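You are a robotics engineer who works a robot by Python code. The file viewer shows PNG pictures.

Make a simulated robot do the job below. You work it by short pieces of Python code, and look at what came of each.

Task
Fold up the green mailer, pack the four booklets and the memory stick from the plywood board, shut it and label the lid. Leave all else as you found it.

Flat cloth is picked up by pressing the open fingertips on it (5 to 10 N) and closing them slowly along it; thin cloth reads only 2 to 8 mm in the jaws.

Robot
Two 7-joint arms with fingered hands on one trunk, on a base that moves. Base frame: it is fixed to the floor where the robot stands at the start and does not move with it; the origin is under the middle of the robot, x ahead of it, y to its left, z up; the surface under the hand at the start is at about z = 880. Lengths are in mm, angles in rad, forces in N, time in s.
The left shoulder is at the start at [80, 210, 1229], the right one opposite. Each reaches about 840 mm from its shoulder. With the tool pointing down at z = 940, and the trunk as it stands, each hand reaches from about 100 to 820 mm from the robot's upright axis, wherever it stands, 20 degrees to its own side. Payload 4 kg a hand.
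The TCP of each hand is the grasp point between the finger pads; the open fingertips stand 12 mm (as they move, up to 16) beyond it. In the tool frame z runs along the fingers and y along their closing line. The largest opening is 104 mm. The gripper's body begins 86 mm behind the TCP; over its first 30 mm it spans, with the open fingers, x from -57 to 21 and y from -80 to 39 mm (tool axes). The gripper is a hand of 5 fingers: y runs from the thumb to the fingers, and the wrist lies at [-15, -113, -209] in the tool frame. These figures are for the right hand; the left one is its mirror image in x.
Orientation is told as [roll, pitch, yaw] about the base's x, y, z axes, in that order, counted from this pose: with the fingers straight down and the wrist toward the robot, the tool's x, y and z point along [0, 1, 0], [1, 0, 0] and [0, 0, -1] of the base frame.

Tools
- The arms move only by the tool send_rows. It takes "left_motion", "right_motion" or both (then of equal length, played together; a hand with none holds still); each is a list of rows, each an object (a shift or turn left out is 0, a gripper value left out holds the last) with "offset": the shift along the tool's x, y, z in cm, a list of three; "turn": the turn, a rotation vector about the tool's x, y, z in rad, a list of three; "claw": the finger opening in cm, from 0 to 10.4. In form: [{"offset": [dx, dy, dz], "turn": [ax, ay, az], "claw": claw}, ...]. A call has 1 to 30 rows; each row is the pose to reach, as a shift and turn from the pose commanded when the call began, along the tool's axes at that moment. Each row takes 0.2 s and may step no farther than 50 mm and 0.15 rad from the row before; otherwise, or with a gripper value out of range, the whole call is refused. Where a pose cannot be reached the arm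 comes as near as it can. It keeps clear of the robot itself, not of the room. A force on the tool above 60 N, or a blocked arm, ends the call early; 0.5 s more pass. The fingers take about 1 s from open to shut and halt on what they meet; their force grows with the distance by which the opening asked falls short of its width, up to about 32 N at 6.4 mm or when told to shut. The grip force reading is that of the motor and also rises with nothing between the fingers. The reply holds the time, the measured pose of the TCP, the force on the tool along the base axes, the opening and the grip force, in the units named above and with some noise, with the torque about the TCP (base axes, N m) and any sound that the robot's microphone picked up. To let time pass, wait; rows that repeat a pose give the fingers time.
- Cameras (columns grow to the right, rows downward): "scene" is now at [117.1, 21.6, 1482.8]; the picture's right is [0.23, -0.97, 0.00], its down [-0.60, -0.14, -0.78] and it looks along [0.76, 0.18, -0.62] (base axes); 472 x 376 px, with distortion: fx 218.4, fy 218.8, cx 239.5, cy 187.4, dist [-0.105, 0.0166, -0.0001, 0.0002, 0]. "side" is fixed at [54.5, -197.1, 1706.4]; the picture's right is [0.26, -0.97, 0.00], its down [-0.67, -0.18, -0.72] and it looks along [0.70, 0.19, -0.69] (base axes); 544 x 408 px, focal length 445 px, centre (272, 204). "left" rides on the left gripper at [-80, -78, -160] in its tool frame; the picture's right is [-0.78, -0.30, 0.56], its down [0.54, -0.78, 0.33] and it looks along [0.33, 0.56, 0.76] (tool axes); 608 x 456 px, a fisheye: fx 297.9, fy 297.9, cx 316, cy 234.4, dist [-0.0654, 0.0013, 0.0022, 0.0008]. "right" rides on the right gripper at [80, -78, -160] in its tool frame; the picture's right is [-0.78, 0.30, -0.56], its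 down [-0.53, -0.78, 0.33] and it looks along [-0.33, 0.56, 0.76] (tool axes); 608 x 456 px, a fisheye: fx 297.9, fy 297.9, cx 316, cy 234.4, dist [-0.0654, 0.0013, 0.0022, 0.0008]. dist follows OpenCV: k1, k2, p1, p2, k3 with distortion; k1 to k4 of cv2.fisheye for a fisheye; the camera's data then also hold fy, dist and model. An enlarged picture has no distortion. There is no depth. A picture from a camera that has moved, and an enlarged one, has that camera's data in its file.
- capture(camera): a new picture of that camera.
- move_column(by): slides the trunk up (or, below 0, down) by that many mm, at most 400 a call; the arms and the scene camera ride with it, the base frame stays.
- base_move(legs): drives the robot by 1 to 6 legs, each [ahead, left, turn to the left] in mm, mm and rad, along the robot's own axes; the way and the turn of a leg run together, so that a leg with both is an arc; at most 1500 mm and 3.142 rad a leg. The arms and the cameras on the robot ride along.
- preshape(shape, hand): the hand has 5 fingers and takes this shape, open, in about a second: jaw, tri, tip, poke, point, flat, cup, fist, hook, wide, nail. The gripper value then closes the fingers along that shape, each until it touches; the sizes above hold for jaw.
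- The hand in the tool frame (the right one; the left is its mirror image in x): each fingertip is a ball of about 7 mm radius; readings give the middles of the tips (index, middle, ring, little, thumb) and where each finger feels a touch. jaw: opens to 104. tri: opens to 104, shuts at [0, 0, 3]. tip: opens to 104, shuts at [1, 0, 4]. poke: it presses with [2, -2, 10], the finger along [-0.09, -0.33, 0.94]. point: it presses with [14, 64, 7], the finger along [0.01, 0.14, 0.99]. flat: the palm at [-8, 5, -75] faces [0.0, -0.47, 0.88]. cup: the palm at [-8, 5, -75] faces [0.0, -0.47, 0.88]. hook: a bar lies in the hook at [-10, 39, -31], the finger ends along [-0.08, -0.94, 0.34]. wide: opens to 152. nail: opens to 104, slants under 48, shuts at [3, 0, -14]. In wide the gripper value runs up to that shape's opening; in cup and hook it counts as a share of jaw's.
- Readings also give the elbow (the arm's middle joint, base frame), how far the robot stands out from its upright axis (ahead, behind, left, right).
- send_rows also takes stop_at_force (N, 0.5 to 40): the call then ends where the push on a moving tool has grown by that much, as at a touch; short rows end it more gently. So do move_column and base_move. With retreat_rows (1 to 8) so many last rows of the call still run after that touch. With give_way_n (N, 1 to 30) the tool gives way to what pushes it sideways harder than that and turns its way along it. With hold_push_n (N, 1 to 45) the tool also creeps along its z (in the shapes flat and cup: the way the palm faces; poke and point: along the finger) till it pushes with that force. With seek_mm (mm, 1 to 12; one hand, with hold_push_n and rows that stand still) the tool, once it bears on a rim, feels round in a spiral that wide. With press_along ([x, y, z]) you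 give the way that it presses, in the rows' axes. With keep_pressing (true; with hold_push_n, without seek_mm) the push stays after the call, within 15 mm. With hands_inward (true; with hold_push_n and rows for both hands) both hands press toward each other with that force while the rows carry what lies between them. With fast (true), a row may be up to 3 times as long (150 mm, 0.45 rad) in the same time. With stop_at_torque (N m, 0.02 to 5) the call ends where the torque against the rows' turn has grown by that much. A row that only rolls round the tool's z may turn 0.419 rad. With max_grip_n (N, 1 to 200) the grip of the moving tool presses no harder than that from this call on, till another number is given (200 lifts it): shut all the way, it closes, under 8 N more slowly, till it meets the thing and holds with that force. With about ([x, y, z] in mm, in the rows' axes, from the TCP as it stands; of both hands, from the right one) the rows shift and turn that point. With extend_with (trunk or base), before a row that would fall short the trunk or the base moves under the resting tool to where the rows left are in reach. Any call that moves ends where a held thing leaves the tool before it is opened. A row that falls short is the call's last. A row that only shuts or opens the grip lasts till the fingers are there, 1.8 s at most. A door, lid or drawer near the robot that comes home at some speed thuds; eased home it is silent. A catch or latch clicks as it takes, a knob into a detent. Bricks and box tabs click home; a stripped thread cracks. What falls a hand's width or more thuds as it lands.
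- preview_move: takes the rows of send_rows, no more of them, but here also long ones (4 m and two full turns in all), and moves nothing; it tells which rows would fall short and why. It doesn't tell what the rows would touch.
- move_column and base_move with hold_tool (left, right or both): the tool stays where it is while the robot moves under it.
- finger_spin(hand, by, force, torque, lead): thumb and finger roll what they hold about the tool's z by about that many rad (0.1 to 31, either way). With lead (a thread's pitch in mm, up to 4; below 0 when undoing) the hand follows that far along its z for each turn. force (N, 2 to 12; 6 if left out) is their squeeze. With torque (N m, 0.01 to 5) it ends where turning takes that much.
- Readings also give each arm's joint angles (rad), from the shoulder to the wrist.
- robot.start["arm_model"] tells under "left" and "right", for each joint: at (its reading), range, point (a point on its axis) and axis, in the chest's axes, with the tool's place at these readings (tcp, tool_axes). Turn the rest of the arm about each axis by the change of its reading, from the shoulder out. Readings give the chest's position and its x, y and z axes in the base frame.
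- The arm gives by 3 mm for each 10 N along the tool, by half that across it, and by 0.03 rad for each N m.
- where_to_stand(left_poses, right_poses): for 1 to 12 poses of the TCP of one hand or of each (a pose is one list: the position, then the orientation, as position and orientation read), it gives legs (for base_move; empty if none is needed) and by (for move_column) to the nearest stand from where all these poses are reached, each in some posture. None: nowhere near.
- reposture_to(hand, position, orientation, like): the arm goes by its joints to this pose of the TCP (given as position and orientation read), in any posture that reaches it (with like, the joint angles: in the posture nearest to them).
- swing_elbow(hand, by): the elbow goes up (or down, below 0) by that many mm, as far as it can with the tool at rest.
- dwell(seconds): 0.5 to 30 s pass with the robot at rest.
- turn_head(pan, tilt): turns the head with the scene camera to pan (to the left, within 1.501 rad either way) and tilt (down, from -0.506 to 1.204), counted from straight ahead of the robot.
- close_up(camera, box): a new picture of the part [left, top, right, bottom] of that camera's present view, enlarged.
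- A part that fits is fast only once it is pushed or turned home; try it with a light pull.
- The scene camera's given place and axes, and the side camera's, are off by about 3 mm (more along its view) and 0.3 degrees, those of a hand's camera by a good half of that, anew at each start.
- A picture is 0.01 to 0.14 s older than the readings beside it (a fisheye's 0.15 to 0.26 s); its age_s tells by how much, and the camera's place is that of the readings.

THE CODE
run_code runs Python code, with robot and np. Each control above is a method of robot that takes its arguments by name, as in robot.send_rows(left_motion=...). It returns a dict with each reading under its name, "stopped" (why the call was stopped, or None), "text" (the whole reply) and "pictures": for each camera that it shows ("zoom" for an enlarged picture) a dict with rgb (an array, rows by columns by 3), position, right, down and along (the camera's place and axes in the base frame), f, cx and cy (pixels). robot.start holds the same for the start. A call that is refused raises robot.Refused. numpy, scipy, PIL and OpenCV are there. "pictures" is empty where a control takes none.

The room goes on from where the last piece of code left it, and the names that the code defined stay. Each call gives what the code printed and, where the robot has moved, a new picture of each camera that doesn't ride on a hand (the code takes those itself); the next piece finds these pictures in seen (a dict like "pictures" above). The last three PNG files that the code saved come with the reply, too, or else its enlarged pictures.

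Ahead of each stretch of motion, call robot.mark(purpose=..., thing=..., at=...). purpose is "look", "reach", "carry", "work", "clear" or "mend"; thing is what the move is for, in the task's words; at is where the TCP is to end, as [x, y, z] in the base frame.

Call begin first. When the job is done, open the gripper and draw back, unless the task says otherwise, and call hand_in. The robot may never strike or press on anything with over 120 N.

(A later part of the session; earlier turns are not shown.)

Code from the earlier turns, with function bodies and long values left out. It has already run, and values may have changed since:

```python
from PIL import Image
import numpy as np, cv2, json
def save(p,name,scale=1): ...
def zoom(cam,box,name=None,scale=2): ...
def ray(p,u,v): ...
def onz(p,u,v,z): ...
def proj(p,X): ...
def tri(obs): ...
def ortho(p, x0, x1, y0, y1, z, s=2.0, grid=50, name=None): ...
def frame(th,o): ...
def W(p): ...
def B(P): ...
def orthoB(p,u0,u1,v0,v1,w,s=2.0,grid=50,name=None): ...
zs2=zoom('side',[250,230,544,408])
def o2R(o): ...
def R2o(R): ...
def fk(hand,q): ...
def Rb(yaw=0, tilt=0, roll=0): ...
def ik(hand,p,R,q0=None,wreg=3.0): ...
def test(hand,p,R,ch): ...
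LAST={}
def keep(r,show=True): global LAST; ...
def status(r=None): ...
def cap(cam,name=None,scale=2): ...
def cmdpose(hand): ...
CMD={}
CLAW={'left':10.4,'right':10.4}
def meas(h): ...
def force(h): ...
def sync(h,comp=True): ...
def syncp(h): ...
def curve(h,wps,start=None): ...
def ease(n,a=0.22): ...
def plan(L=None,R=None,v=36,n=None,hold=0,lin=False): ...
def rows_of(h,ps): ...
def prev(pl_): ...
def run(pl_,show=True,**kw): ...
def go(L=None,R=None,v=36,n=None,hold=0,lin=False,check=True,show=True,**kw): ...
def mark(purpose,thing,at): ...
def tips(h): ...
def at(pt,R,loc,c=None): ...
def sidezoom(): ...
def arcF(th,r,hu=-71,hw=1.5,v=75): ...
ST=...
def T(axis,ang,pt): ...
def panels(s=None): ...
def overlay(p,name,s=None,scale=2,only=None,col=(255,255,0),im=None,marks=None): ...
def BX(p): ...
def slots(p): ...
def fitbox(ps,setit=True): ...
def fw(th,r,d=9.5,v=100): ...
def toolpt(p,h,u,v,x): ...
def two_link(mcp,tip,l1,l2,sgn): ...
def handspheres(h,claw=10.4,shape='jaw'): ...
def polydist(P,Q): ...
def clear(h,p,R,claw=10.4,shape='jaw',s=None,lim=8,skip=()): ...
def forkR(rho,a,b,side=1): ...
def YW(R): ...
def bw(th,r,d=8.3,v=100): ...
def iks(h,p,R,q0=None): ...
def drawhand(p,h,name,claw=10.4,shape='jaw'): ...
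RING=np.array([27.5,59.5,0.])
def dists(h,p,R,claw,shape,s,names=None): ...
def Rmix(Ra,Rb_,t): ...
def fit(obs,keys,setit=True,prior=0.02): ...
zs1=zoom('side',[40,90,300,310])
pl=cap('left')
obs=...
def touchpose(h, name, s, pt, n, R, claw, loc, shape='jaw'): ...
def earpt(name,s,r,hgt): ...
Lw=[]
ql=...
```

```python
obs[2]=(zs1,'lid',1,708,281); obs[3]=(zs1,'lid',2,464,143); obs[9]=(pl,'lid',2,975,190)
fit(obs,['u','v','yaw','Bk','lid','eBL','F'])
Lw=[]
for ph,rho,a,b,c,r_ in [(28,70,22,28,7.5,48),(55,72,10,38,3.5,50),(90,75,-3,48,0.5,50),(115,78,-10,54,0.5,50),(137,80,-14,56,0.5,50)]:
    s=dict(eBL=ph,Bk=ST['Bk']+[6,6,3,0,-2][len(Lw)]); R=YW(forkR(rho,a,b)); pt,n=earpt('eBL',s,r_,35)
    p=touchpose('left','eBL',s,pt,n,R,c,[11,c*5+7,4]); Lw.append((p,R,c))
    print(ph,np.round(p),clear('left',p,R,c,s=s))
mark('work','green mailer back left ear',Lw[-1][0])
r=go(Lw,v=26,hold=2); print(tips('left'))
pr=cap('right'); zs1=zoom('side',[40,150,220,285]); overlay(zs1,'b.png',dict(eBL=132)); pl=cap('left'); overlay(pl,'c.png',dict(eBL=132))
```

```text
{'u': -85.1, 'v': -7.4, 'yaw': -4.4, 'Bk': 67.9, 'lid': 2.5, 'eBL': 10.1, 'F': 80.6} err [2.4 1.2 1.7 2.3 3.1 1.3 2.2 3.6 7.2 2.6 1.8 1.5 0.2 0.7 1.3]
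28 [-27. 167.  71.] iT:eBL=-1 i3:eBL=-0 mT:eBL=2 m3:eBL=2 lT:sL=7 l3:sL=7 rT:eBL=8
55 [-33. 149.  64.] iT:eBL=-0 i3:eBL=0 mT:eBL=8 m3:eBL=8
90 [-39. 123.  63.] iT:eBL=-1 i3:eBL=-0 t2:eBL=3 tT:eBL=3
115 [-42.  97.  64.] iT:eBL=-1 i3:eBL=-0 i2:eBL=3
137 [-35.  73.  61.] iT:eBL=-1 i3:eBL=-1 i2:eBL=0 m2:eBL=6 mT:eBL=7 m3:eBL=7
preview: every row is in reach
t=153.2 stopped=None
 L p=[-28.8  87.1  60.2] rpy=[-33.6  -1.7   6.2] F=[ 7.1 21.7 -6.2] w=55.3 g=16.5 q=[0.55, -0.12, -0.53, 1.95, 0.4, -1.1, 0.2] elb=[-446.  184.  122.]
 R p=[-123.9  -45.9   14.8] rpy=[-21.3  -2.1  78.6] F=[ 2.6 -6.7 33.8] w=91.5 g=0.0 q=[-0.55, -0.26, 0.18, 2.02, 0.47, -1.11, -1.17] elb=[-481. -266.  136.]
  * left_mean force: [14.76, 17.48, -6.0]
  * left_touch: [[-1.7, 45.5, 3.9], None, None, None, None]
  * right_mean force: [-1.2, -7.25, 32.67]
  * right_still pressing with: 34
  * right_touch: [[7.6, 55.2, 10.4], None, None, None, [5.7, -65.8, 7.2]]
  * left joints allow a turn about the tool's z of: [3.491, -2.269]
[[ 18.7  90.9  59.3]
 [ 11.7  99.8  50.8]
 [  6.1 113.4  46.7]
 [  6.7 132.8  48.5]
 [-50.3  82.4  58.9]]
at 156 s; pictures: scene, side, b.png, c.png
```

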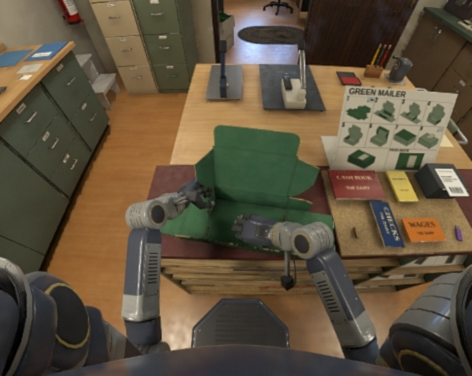

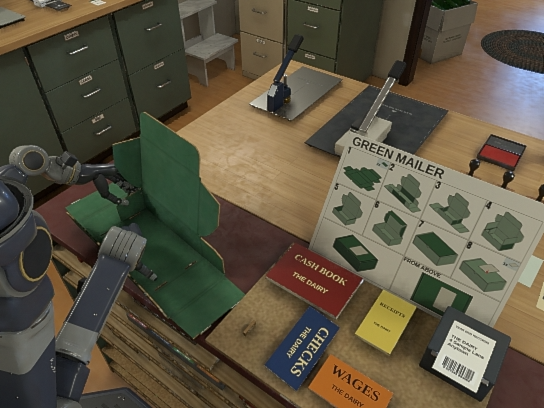

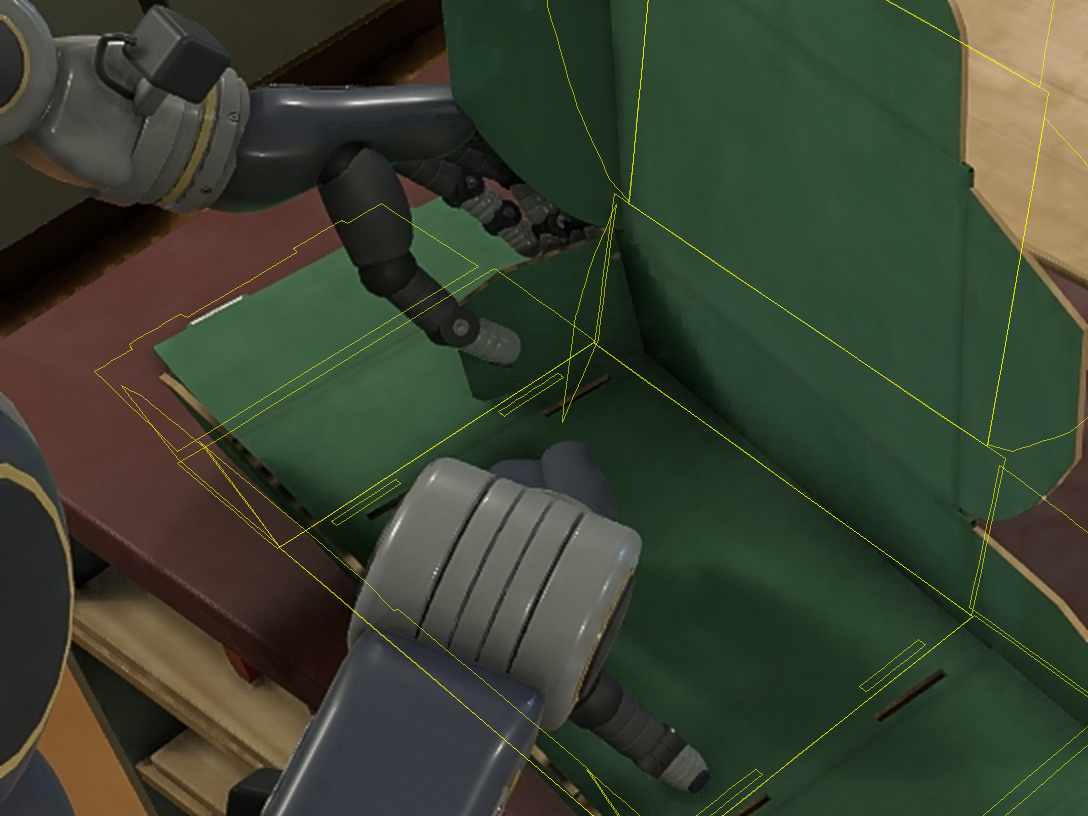

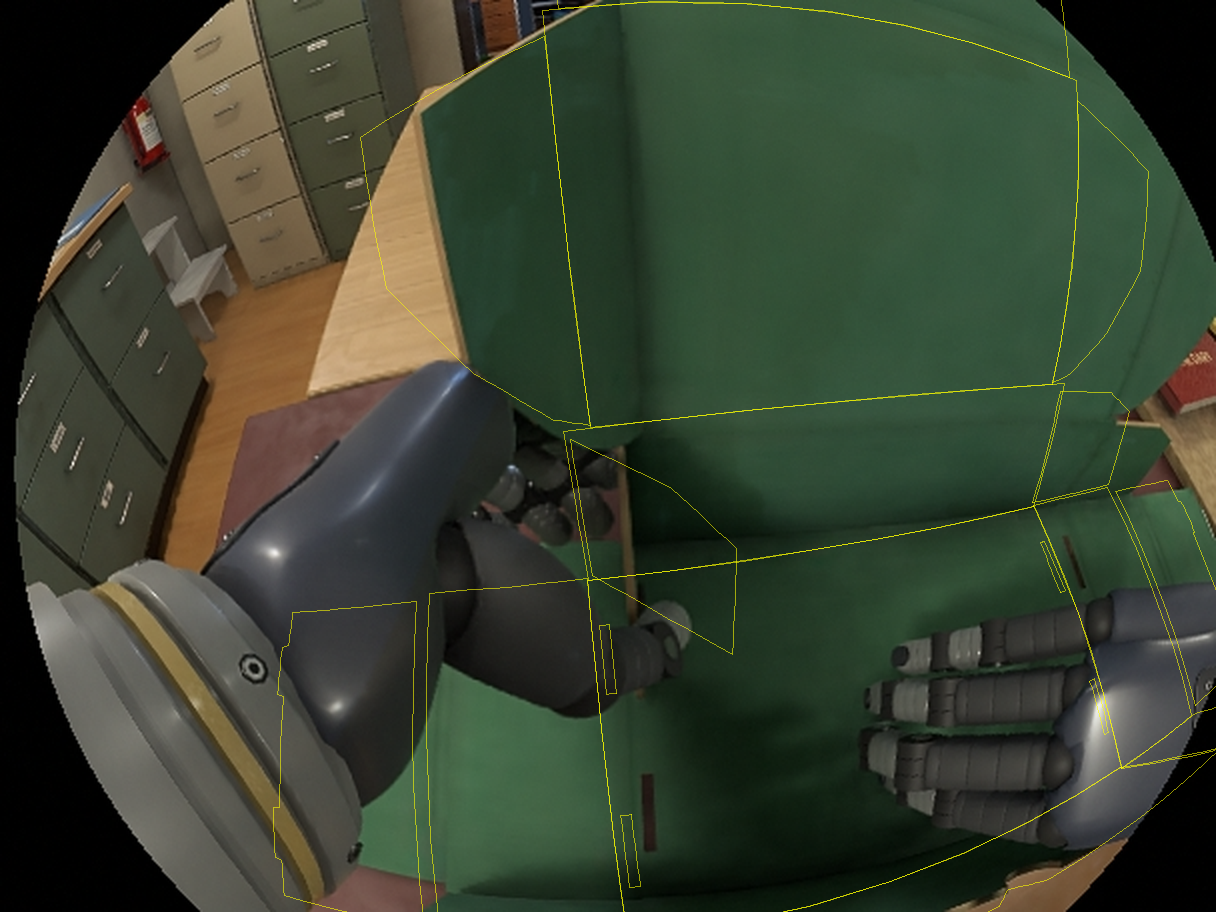

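```python
pm,Rm=meas('left')
mark('mend','green mailer back left ear',[-25,150,75])
r=go([(pm+[0,6,0],None,8.0),(pm+[2,30,8],None,10.0),(pm+[4,68,16],None,10.0)],n=8,hold=1); print(tips('left'))
pr=cap('right'); zs1=zoom('side',[40,90,300,350],'b.png'); pl=cap('left','c.png'); fitbox([zs1,pl])
```

```text
preview: every row is in reach
t=159.1 stopped=None
 L p=[-25.3 153.2  77.1] rpy=[-33.6  -1.8   3.3] F=[-0.1 -0.6  0.1] w=98.0 g=0.1 q=[0.66, -0.0, -0.38, 1.91, 0.63, -1.3, -0.01] elb=[-418.  198.  118.]
 R p=[-126.3  -47.4   14.4] rpy=[-21.1  -2.2  78.8] F=[ 0.7 -2.9 31.9] w=90.9 g=0.0 q=[-0.55, -0.26, 0.18, 2.01, 0.47, -1.11, -1.17] elb=[-480. -263.  133.]
  * right_still pressing with: 34
  * right_touch: [[9.4, 54.4, 9.6], None, None, None, [3.6, -63.7, 7.8]]
  * left joints allow a turn about the tool's z of: [3.316, -1.396]
[[ 30.4 149.2  78.9]
 [ 31.1 163.5  69.4]
 [ 30.3 179.2  64.1]
 [ 25.1 201.8  69.3]
 [-83.7 148.9  74.1]]
[((41.5, 116), [-29.1, 90.7]), ((41.5, -116), [-62.1, -140.3]), ((-41.5, 116), [-107.2, 101.3])]
box [-85.6 -18.9] -8.6 res 2.1
at 162 s; pictures: scene, side, b.png, c.png
```

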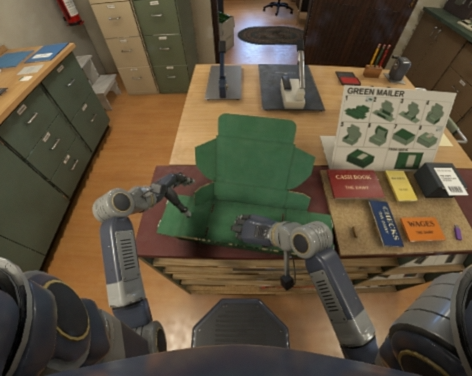

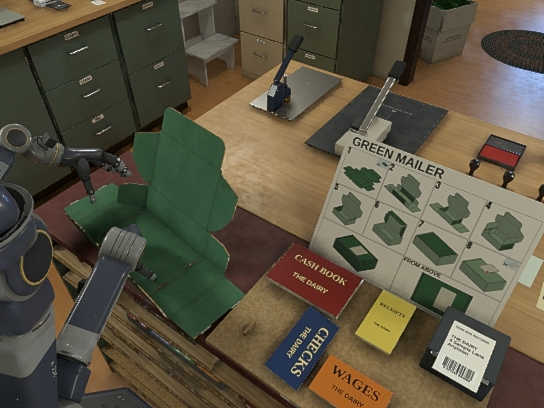

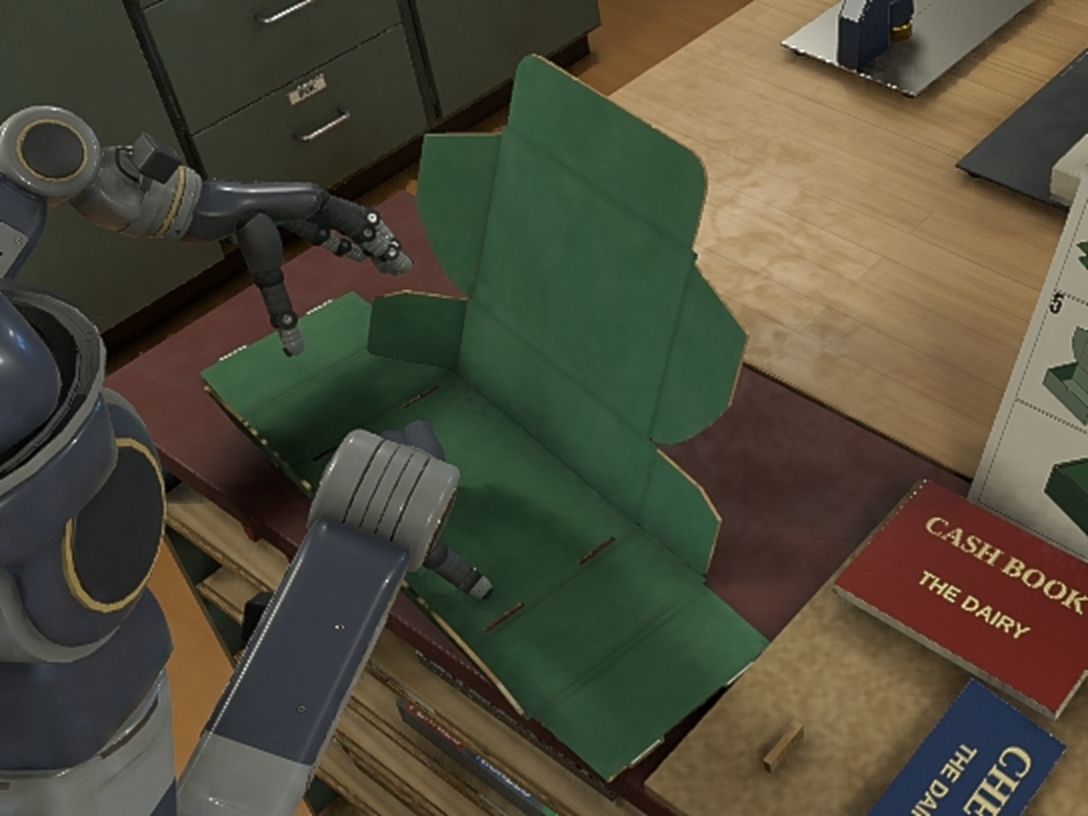

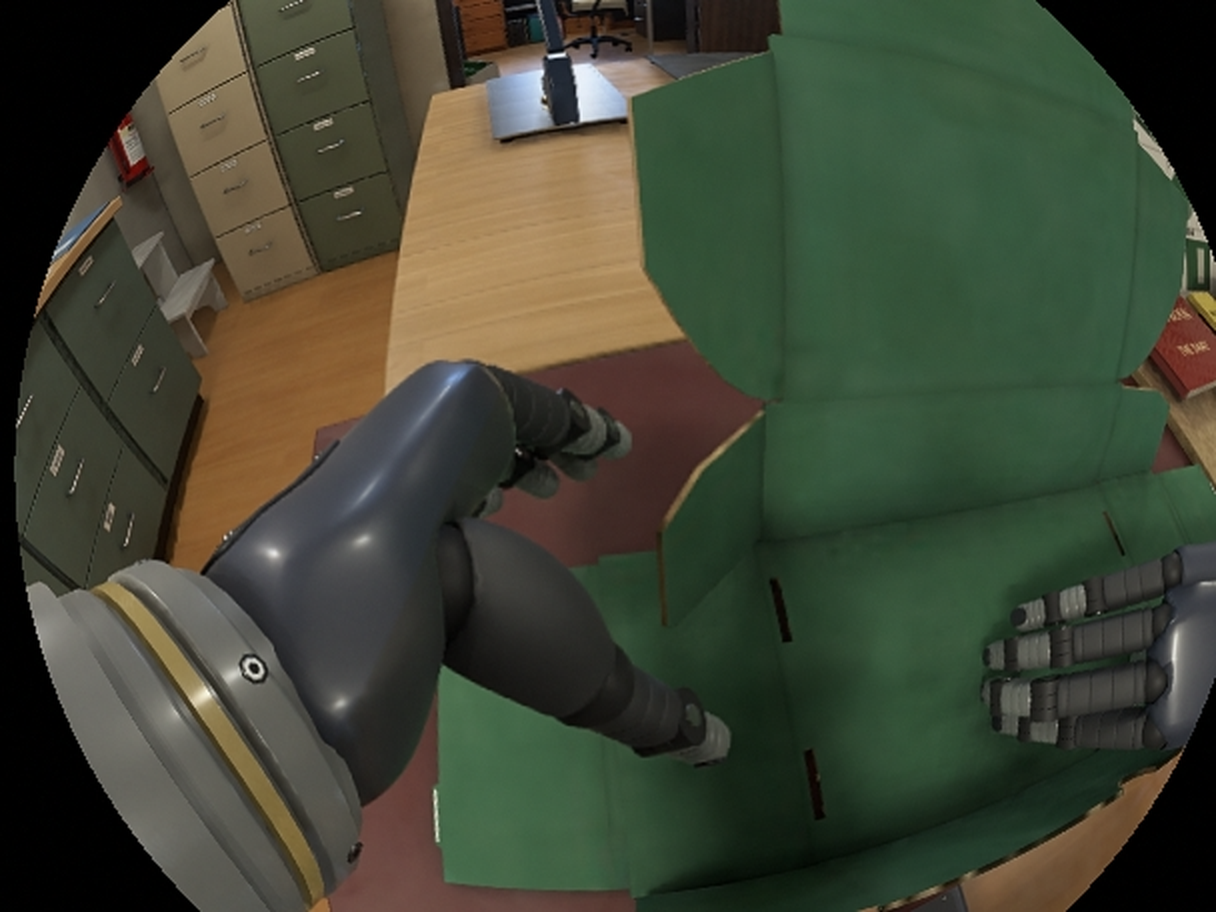

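```python
obs=[(zs1,'dL',4,425,134),(zs1,'dR',4,747,336),(zs1,'lid',1,697,252),(zs1,'lid',2,505,125),(zs1,'eBR',2,720,521),(zs1,'eBR',1,706,574),(zs1,'eBL',2,373,298),(zs1,'eBL',1,368,350),(pl,'dL',4,631,98),(pl,'dL',0,775,402),(pl,'lid',2,770,35),(pl,'eBL',2,660,533),(pl,'eBL',1,666,625),(zs1,'iL',1,202,376),(zs1,'iL',10,355,292),(zs1,'iR',1,611,781),(pl,'iL',1,445,883),(pl,'slotL1',1,774,578),(pl,'slotL-1',1,819,819)]
ST['eBL']=50
fit(obs,['u','v','yaw','Bk','lid','eBL','dL'])
zn=zoom('side',[250,230,544,408])
a=np.array(orthoB(zs2,-220,160,-560,-260,12,s=2,grid=0)).astype(float); b=np.array(orthoB(zn,-220,160,-560,-260,12,s=2,grid=0)).astype(float)
Image.fromarray(np.hstack([a,b]).astype(np.uint8)).save('a.png')
```

```text
{'u': -83.1, 'v': -19.6, 'yaw': -8.2, 'Bk': 68.3, 'lid': -1.0, 'eBL': 46.1, 'dL': 28.0} err [1.4 0.9 0.9 0.8 2.4 0.8 1.5 0.  3.  3.3 1.  1.  3.5 3.4 1.3 1.4 1.3 2.  2.7]
at 164 s; pictures: a.png
```

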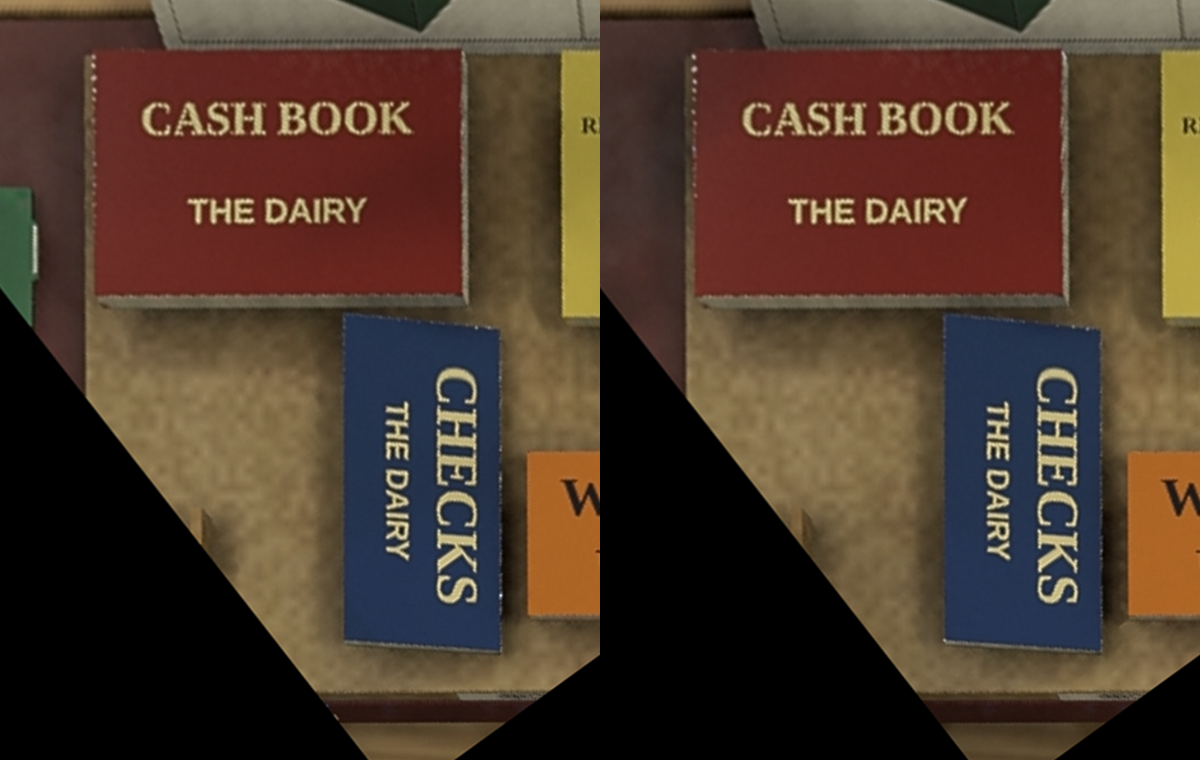

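```python
Lw=[]
for ph,rho,a,b,r_,db in [(46,76,0,46,55,0),(70,76,-4,48,55,4),(95,77,-8,52,54,2),(117,78,-12,55,52,0),(137,80,-15,57,52,-2)]:
    s=dict(eBL=ph,Bk=ST['Bk']+db); R=YW(forkR(rho,a,b)); pt,n=earpt('eBL',s,r_,33)
    p=touchpose('left','eBL',s,pt,n,R,0.0,[3,4,4])
    if not Lw: pre=(p+n*22+[0,0,8],R,0.0); print('pre',np.round(pre[0]),clear('left',*pre,s=s,lim=15))
    Lw.append((p,R,0.0)); print(ph,np.round(p),clear('left',p,R,0.0,s=s,lim=12))
mark('reach','green mailer back left ear',pre[0])
r=go([(CMD['left'][0]+[8,22,0],None,6.0),pre],n=6,hold=2,max_grip_n=6); print(tips('left'))
pl=cap('left'); overlay(pl,'c.png')
```

```text
pre [ 21. 155.  50.] 
46 [  5. 141.  48.] t2:eBL=-1 tT:eBL=0 t1:eBL=3 iT:eBL=8 i3:eBL=8
70 [-20. 125.  53.] t2:eBL=-0 tT:eBL=-0 iT:eBL=2 i3:eBL=2 t1:eBL=9
95 [-30. 102.  57.] iT:eBL=-1 i3:eBL=-1 t2:eBL=3 tT:eBL=3 i2:eBL=7 mT:eBL=12
117 [-30.  82.  57.] iT:eBL=-0 i3:eBL=0 i2:eBL=4 t2:eBL=8 tT:eBL=8 mT:eBL=11 m3:eBL=12
137 [-24.  62.  55.] iT:eBL=-1 i3:eBL=-1 i2:eBL=0 m2:eBL=6 mT:eBL=7 m3:eBL=7 t2:eBL=10 tT:eBL=10
preview: every row is in reach
t=166.9 stopped=None
 L p=[ 19.5 153.1  49.2] rpy=[-44.  14.  -8.] F=[-0.2  0.8 -0.4] w=7.8 g=0.1 q=[0.61, 0.4, -0.42, 1.4, 0.9, -1.47, 0.06] elb=[-322.  265.  137.]
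 R p=[-124.8  -47.6   14.1] rpy=[-21.1  -1.8  79.2] F=[-0.5 -5.3 33. ] w=88.9 g=0.2 q=[-0.55, -0.26, 0.18, 2.01, 0.47, -1.12, -1.17] elb=[-478. -264.  133.]
  * left_mean force: [0.05, -0.21, -0.21]
  * right_mean force: [-1.72, -4.99, 33.26]
  * right_still pressing with: 34
  * right_touch: [[8.6, 57.3, 10.4], None, None, None, [3.0, -62.9, 8.3]]
  * left joints allow a turn about the tool's z of: [1.571, -2.443]
[[ 28.3 144.2  47.4]
 [ 25.8 158.1  37.1]
 [ 26.1 171.5  28.2]
 [ 29.5 191.2  26.4]
 [  5.  152.9  50.6]]
at 168 s; pictures: scene, side, c.png
```

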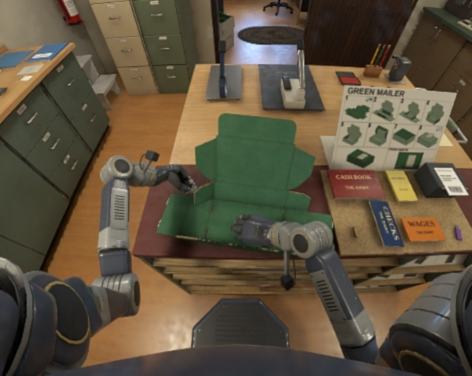

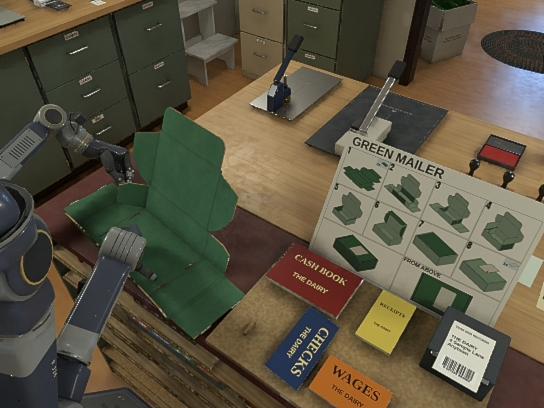

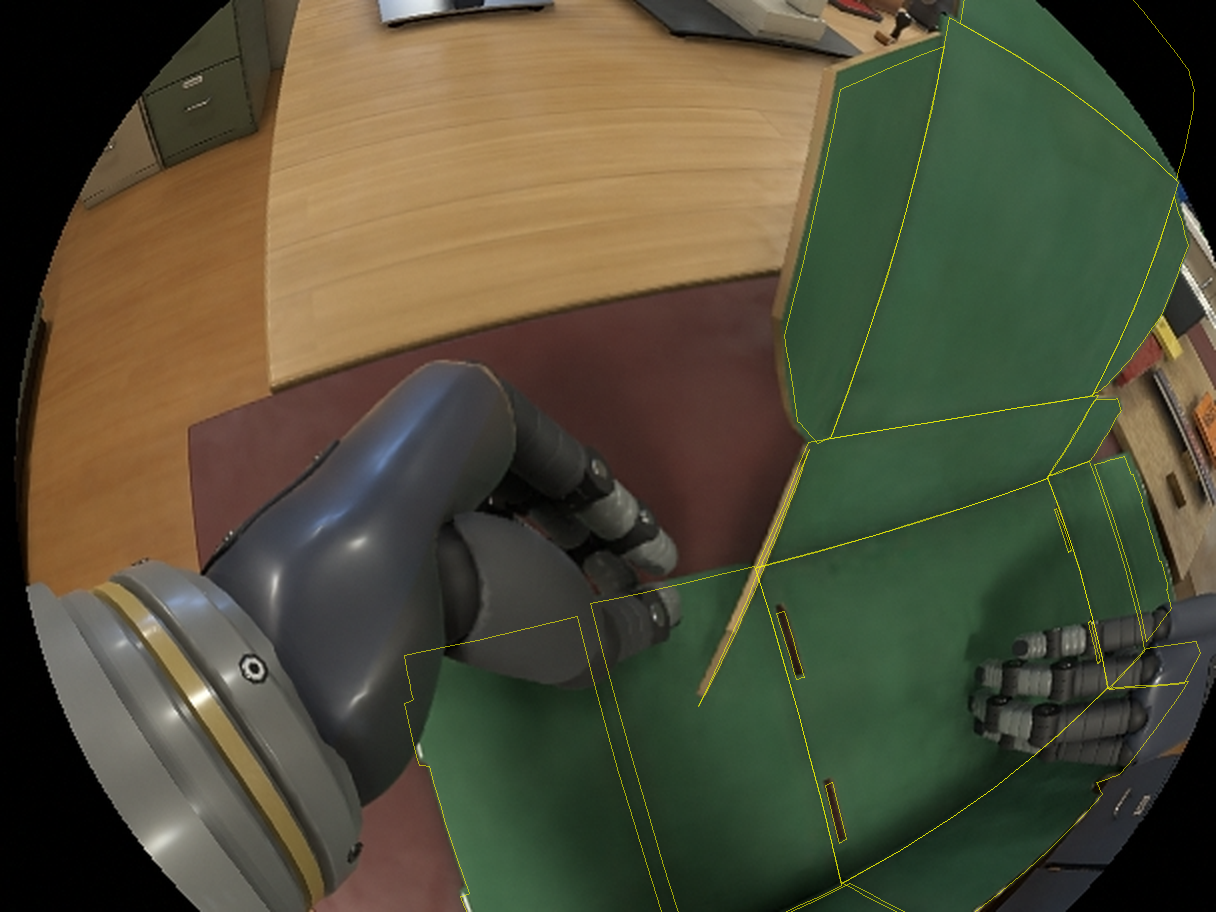

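```python
mark('work','green mailer back left ear',Lw[-1][0])
r=go(Lw[1:],v=20,hold=1); print(tips('left'))
pl=cap('left'); overlay(pl,'c.png',dict(eBL=135))
Lf=[]; ql=np.array(LAST['left_joint angles'])
for ph,R,r_,df in [(0,Rb(-22,0,-22),52,0),(30,Rb(-22,0,-22),52,6),(60,Rb(-25,0,-22),52,5),(90,Rb(-30,0,-22),52,2),(115,Rb(-35,0,-22),52,0),(137,Rb(-40,0,-22),52,-2)]:
    s=dict(eFL=ph,F=ST['F']+df,eBL=78); R=YW(R); pt,n=earpt('eFL',s,r_,44)
    p=touchpose('left','eFL',s,pt,n,R,0.0,[-3,4,4]); Lf.append((p,R,0.0)); ql,t=iks('left',p,R,ql)
    Nl,Pl,rl=handspheres('left',0); Nr,Pr,rr=handspheres('right',10.4); pr_,Rr_=meas('right')
    d=np.linalg.norm((p+Pl@R.T)[:,None]-(pr_+Pr@Rr_.T)[None],axis=2)-rl[:,None]-rr[None]
    print(ph,np.round(p),'hands',round(d.min()),t,'\n   ',clear('left',p,R,0.0,s=s,lim=12), '| R',clear('right',pr_,Rr_,10.4,s=s,skip=('base',),lim=10))
print(np.degrees(R2o(CMD['left'][1])))
```

```text
preview: every row is in reach
t=172.2 stopped=None
 L p=[-24.7  60.8  54.1] rpy=[-32.4  -2.7  -0. ] F=[-0.   1.5 -0.1] w=0.1 g=5.9 q=[0.5, -0.06, -0.55, 1.87, 0.44, -1.09, 0.16] elb=[-431.  196.  124.]
 R p=[-124.9  -47.9   14.2] rpy=[-21.2  -1.9  79.1] F=[ 0.5 -4.2 32.2] w=89.9 g=0.0 q=[-0.55, -0.26, 0.18, 2.01, 0.47, -1.12, -1.17] elb=[-478. -264.  133.]
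  * right_still pressing with: 34
  * right_touch: [[9.9, 56.7, 9.6], None, None, None, [3.3, -62.9, 8.3]]
  * left joints allow a turn about the tool's z of: [3.491, -1.571]
[[-20.3  53.5  53.9]
 [-22.8  67.7  46.2]
 [-19.9  83.4  39.4]
 [-18.1 103.6  41.2]
 [-29.1  59.5  52.1]]
0 [-193.  175.   40.] hands 148 ik 0/0.00 q=[0.7, -0.3, -0.0, 2.1, 0.7, -1.8, -0.8] elb=[-475.  142.  134.] wr=[-245.  311.  228.] 
    m1:eFL=-0 m2:eFL=0 r1:eFL=1 r2:eFL=2 r3:eFL=10 i1:eFL=11 i2:eFL=12 | R t2:table=2 tT:table=2 iT:table=4 i3:table=4 t0:F=4 palm:F=6 mT:table=10 m3:table=10
30 [-138.  174.   48.] hands 137 ik 0/0.00 q=[0.6, -0.1, -0.1, 2.0, 0.7, -1.8, -0.7] elb=[-435.  179.  122.] wr=[-190.  310.  236.] 
    m2:eFL=-0 i2:eFL=1 m3:eFL=3 i3:eFL=3 m1:eFL=8 i1:eFL=9 r2:eFL=11 r3:eFL=12 | R t0:F=-3 palm:F=0 t2:table=2 tT:table=2 i1:F=4 iT:table=4 i3:table=4 t1:F=8 mT:table=10
60 [-108.  155.   51.] hands 120 ik 0/0.00 q=[0.5, 0.0, -0.2, 1.9, 0.7, -1.7, -0.6] elb=[-411.  198.  119.] wr=[-153.  294.  239.] 
    i2:eFL=-0 i3:eFL=0 m2:eFL=7 m3:eFL=7 iT:eFL=9 | R t0:F=-2 palm:F=1 t2:table=2 tT:table=2 iT:table=4 i3:table=4 i1:F=5 t1:F=9 mT:table=10
90 [-97. 124.  54.] hands 91 ik 0/0.00 q=[0.5, 0.1, -0.2, 1.8, 0.7, -1.7, -0.6] elb=[-397.  207.  119.] wr=[-129.  266.  243.] 
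    i2:eFL=-0 i3:eFL=0 iT:eFL=3 | R t0:F=2 t2:table=2 tT:table=2 iT:table=4 palm:F=4 i3:table=4 i1:F=8 mT:table=10 m3:table=10
115 [-103.   97.   56.] hands 63 ik 0/0.00 q=[0.4, 0.1, -0.3, 1.8, 0.7, -1.7, -0.6] elb=[-394.  209.  119.] wr=[-122.  242.  244.] 
    iT:eFL=-0 i3:eFL=0 i2:eFL=2 t2:eFL=7 tT:eFL=7 l2:eBL=8 r1:eBL=8 l1:eBL=9 l3:eBL=9 | R t2:table=2 tT:table=2 iT:table=4 i3:table=4 t0:F=4 palm:F=6 mT:table=10 m3:table=10
137 [-115.   80.   56.] hands 41 ik 0/0.00 q=[0.4, 0.1, -0.3, 1.8, 0.8, -1.7, -0.6] elb=[-395.  209.  119.] wr=[-122.  226.  244.] 
    iT:eFL=-0 i3:eFL=0 t2:eFL=2 tT:eFL=3 i2:eFL=7 t1:eFL=10 | R t2:table=2 tT:table=2 iT:table=4 i3:table=4 t0:F=7 palm:F=8 mT:table=10 m3:table=10
[-32.5  -2.6  -0.1]
at 173 s; pictures: scene, side, c.png
```

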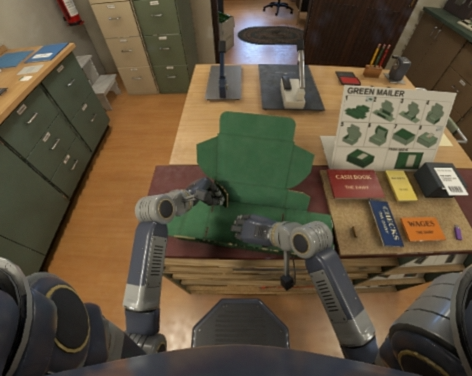

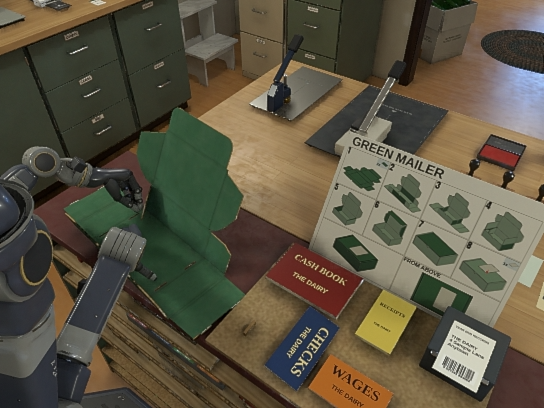

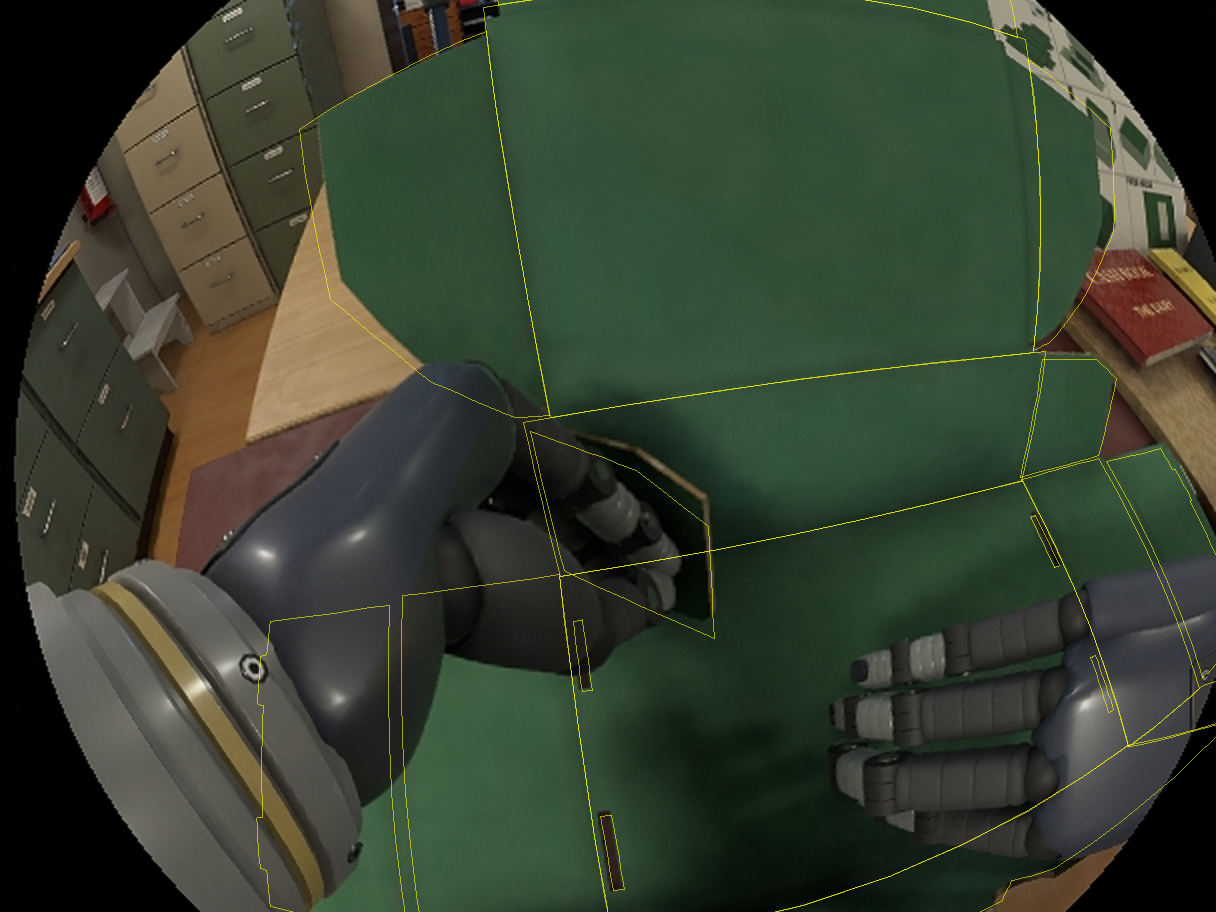

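```python
R1=Lf[0][1]
mark('reach','green mailer front left ear',Lf[0][0])
pre=[([-45,105,60],Rmix(CMD['left'][1],R1,0.2),0.0),([-85,150,88],Rmix(CMD['left'][1],R1,0.55)),([-160,172,104],R1),([-208,174,80],R1),([-208,172,48],R1)]
pl_=plan(pre,v=34)
for a in pl_['left']:
    t=clear('left',a[0],a[1],0.0,s=dict(eBL=75),skip=('eBL',),lim=8)
    if t: print(np.round(a[0]),t)
assert prev(pl_)
r=run(pl_,show=False)
pl=cap('left'); overlay(pl,'a.png',dict(eBL=78))
mark('work','green mailer front left ear',Lf[-1][0])
Lf2=[(Lf[0][0]+[3,-4,3],Lf[0][1],0.0)]+Lf[1:]
r=go(Lf2,v=22,hold=1)
pl=cap('left'); overlay(pl,'c.png',dict(eBL=78,eFL=137))
```

```text
preview: every row is in reach
preview: every row is in reach
t=181.5 stopped=None
 L p=[-117.2   79.9   55.4] rpy=[-21.5  -0.1 -48.1] F=[ 0.8  0.3 -0.3] w=0.1 g=5.9 q=[0.53, 0.07, -0.47, 1.87, 0.76, -1.69, -0.58] elb=[-397.  213.  121.]
 R p=[-125.2  -48.1   14.1] rpy=[-21.1  -2.2  79.1] F=[ 0.6 -2.7 34.4] w=91.2 g=0.1 q=[-0.55, -0.26, 0.18, 2.01, 0.47, -1.11, -1.18] elb=[-480. -270.  136.]
  * right_still pressing with: 34
  * right_touch: [[9.6, 56.0, 10.2], None, None, None, [2.6, -64.3, 8.2]]
  * left joints allow a turn about the tool's z of: [2.967, -1.396]
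at 183 s; pictures: scene, side, a.png, c.png
```

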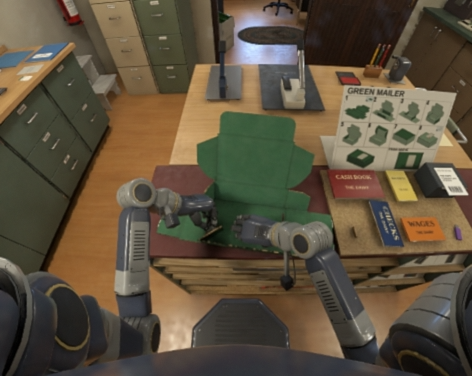

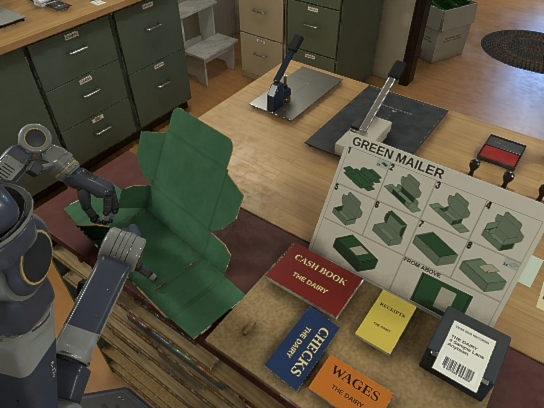

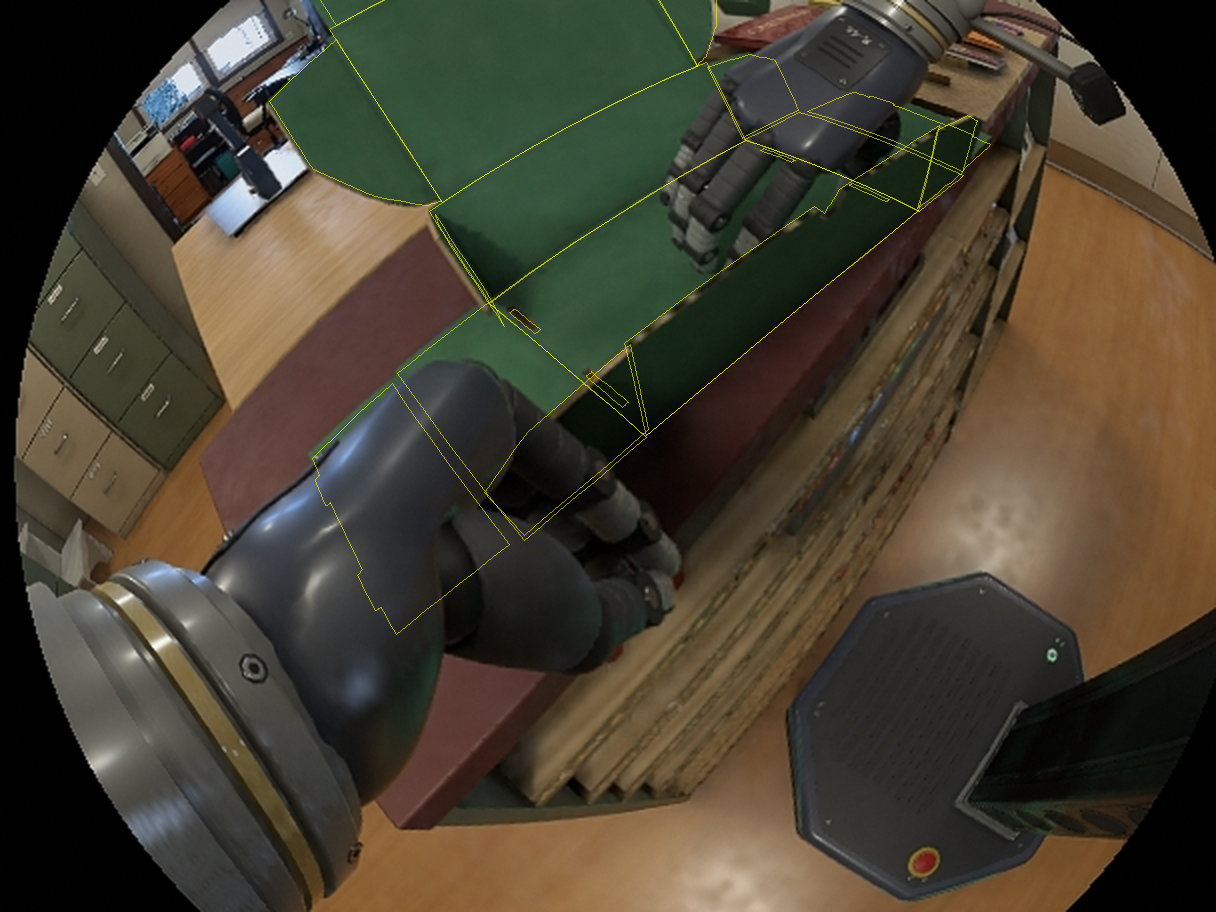

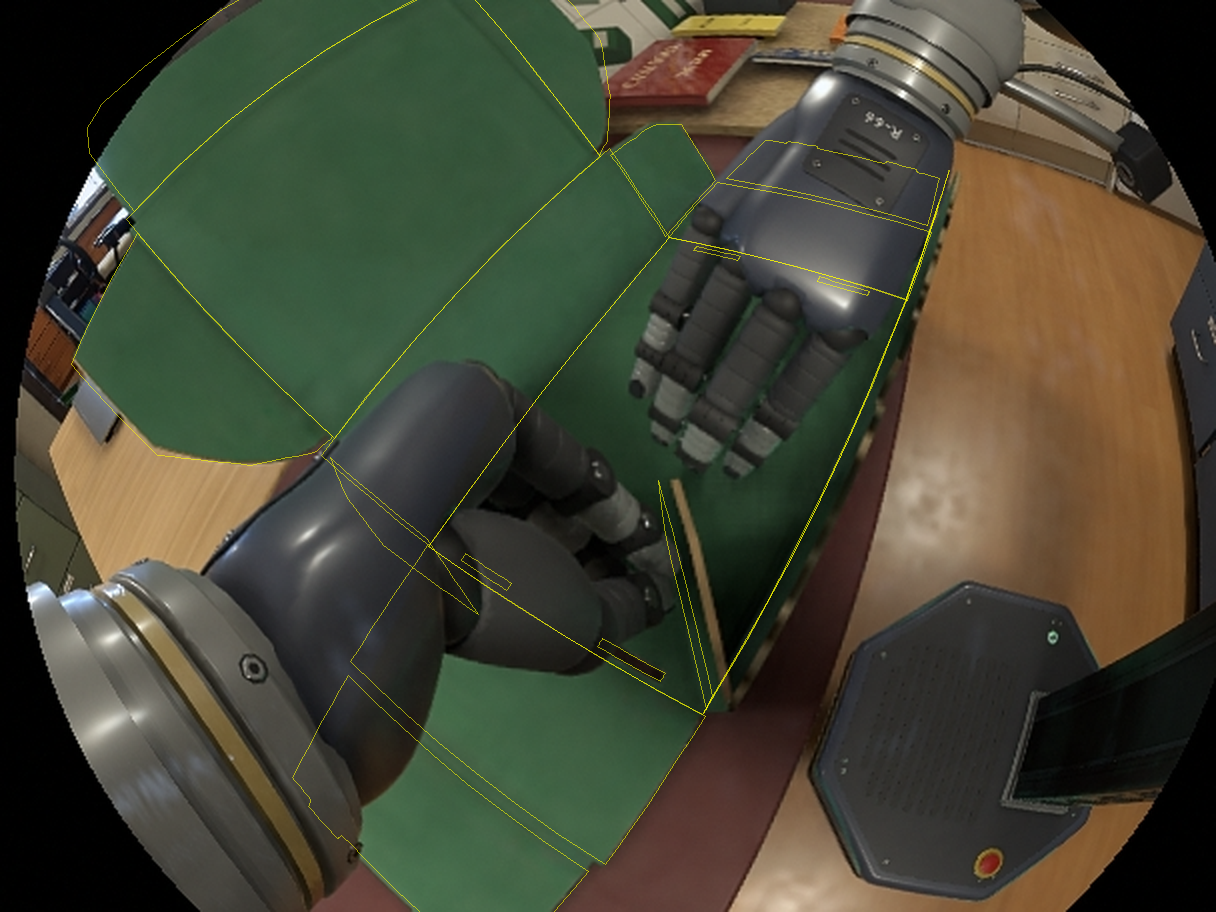

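```python
def handsgap(a,b,sa='jaw',sb='jaw'):
    Nl,Pl,rl=handspheres('left',a[2],sa); Nr,Pr,rr=handspheres('right',b[2],sb)
    return (np.linalg.norm((a[0]+Pl@a[1].T)[:,None]-(b[0]+Pr@b[1].T)[None],axis=2)-rl[:,None]-rr[None]).min()
def audit(pl_,s=None,lim=6,step=1,skip=()):
    n=len(next(iter(pl_.values())))
    for i in list(range(0,n,step)):
        P={h:(pl_[h][i] if h in pl_ else (*CMD[h],CLAW[h])) for h in ('left','right')}
        g=handsgap(P['left'],P['right']); t=[f"{h[0].upper()}{np.round(P[h][0])}: "+c for h in pl_ if (c:=clear(h,*P[h],s=s,lim=lim,skip=skip))]
        if g<25 or t: print(i,'gap',round(g),' | '.join(t))
    return prev(pl_)
ST.update(eBL=72,eFL=75)
syncp('right'); pR,RR=CMD['right']
RgL=YW(Rb(0,6)); PgL=BX([-86,48,48])
Lw=[([-100,125,60],None,0.0),([-105,140,98],Rmix(CMD['left'][1],RgL,0.3),2.0),(PgL+[0,18,56],Rmix(CMD['left'][1],RgL,0.9),4.5),(PgL+[0,0,25],RgL,4.5),(PgL,RgL,4.5)]
RRw=Rb(35,0,25)
Rw=[(pR+[0,0,45],RR,9.5),([-110,-110,118],Rmix(RR,RRw,0.35),6),([-80,-215,125],Rmix(RR,RRw,0.8),2),([-60,-250,110],RRw,0.0)]
pl_=plan(Lw,Rw,v=28); audit(pl_)
```

```text
0 gap 53 L[-112.   89.   56.]: t1:eFL=-6 t2:eFL=-5 lT:eFL=-1 l3:eFL=-1 | R[-127.  -48.    4.]: t2:base=-9 tT:base=-9 iT:table=-8 i3:table=-8 t2:table=-6 tT:table=-6 mT:base=-6 m3:base=-6 iT:base=-5
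1 gap 65 L[-107.  103.   57.]: t2:eFL=-9 rT:eFL=-4 r3:eFL=-4 t1:eFL=-2 tT:eFL=-2 lT:eFL=3 l3:eFL=3 mT:eFL=5 m3:eFL=6 | R[-127.  -48.   19.]: iT:base=3 i3:base=4 t2:base=5 tT:base=5
2 gap 82 L[-101.  119.   58.]: mT:eFL=-7 m3:eFL=-6 t2:eFL=-1 tT:eFL=-1 iT:eFL=-1 i3:eFL=-0 m2:eFL=1 rT:eFL=3 r3:eFL=3
3 gap 97 L[-100.  129.   63.]: iT:eFL=-7 i3:eFL=-7 m2:eFL=-3 m3:eFL=-3 i2:eFL=0 mT:eFL=2
4 gap 115 L[-101.  135.   78.]: iT:eFL=-2 i3:eFL=-2
preview: every row is in reach
at 186 s; pictures: scene, side
```

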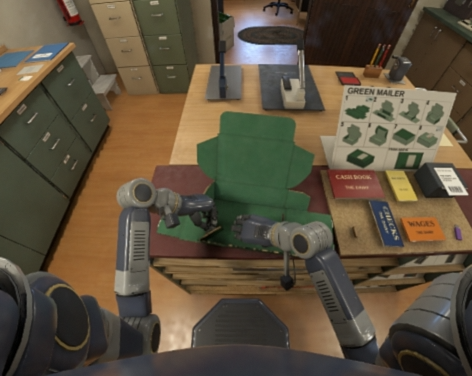

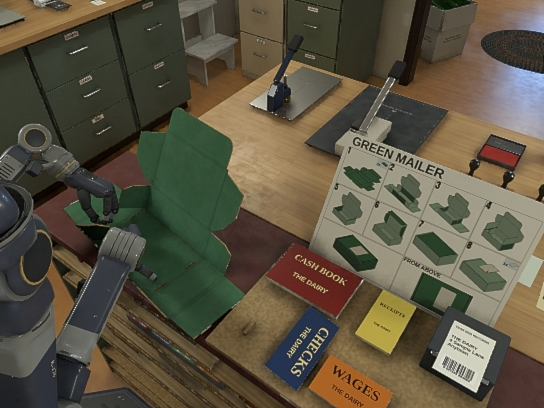

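```python
def plan2(L,R,dl=0,dr=0,v=34,vl=None,vr=None,hold=0):
    a=plan(L=L,v=vl or v)['left']; b=plan(R=R,v=vr or v)['right']
    a=[(*CMD['left'],CLAW['left'])]*dl+a; b=[(*CMD['right'],CLAW['right'])]*dr+b
    n=max(len(a),len(b))+hold; a+=[a[-1]]*(n-len(a)); b+=[b[-1]]*(n-len(b))
    return {'left':a,'right':b}
Lw[0]=([-98,128,60],None,0.0); Lw[1]=([-103,150,96],Lw[1][1],2.0)
pl_=plan2(Lw,Rw,dr=3,vl=24,vr=36); print(len(pl_['left']))
assert audit(pl_,skip=('eFL',),lim=3)
mark('reach','green mailer front wall',PgL)
r=run(pl_,max_grip_n=30)
pl=cap('left'); overlay(pl,'a.png'); pr=cap('right'); overlay(pr,'b.png'); zs1=zoom('side',[40,90,300,350]); overlay(zs1,'c.png')
```

```text
17
0 gap 56 R[-127.  -48.   -5.]: iT:table=-17 i3:table=-17 t2:table=-15 tT:table=-15 mT:table=-12 m3:table=-11 t2:base=-6 rT:base=-5 r3:base=-5
1 gap 70 R[-127.  -48.   -5.]: iT:table=-17 i3:table=-17 t2:table=-15 tT:table=-15 mT:table=-12 m3:table=-11 t2:base=-6 rT:base=-5 r3:base=-5
2 gap 87 R[-127.  -48.   -5.]: iT:table=-17 i3:table=-17 t2:table=-15 tT:table=-15 mT:table=-12 m3:table=-11 t2:base=-6 rT:base=-5 r3:base=-5
3 gap 97 R[-127.  -48.    7.]: iT:base=-8 i3:base=-8 t2:base=-7 tT:base=-7 iT:table=-6 i3:table=-5 t2:table=-4 tT:table=-4 mT:base=-3
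preview: every row is in reach
t=193.6 stopped=None
 L p=[-161.3   38.    49.2] rpy=[ 0.1 -5.8 -8.2] F=[ 0.2 -0.2  0.9] w=44.7 g=0.0 q=[0.31, -0.61, -0.82, 2.19, -0.59, -0.99, 0.22] elb=[-575.  159.  182.]
 R p=[ -61.9 -251.3  109.3] rpy=[25.1 -0.1 34.9] F=[ 0.7 -0.5 -0.1] w=0.0 g=29.8 q=[0.52, 0.38, 0.04, 1.68, 0.83, -2.0, -0.63] elb=[-311. -261.  132.]
  * left joints allow a turn about the tool's z of: [5.061, -0.175]
  * right joints allow a turn about the tool's z of: [1.222, -2.618]
at 194 s; pictures: scene, side, a.png, b.png, c.png
```

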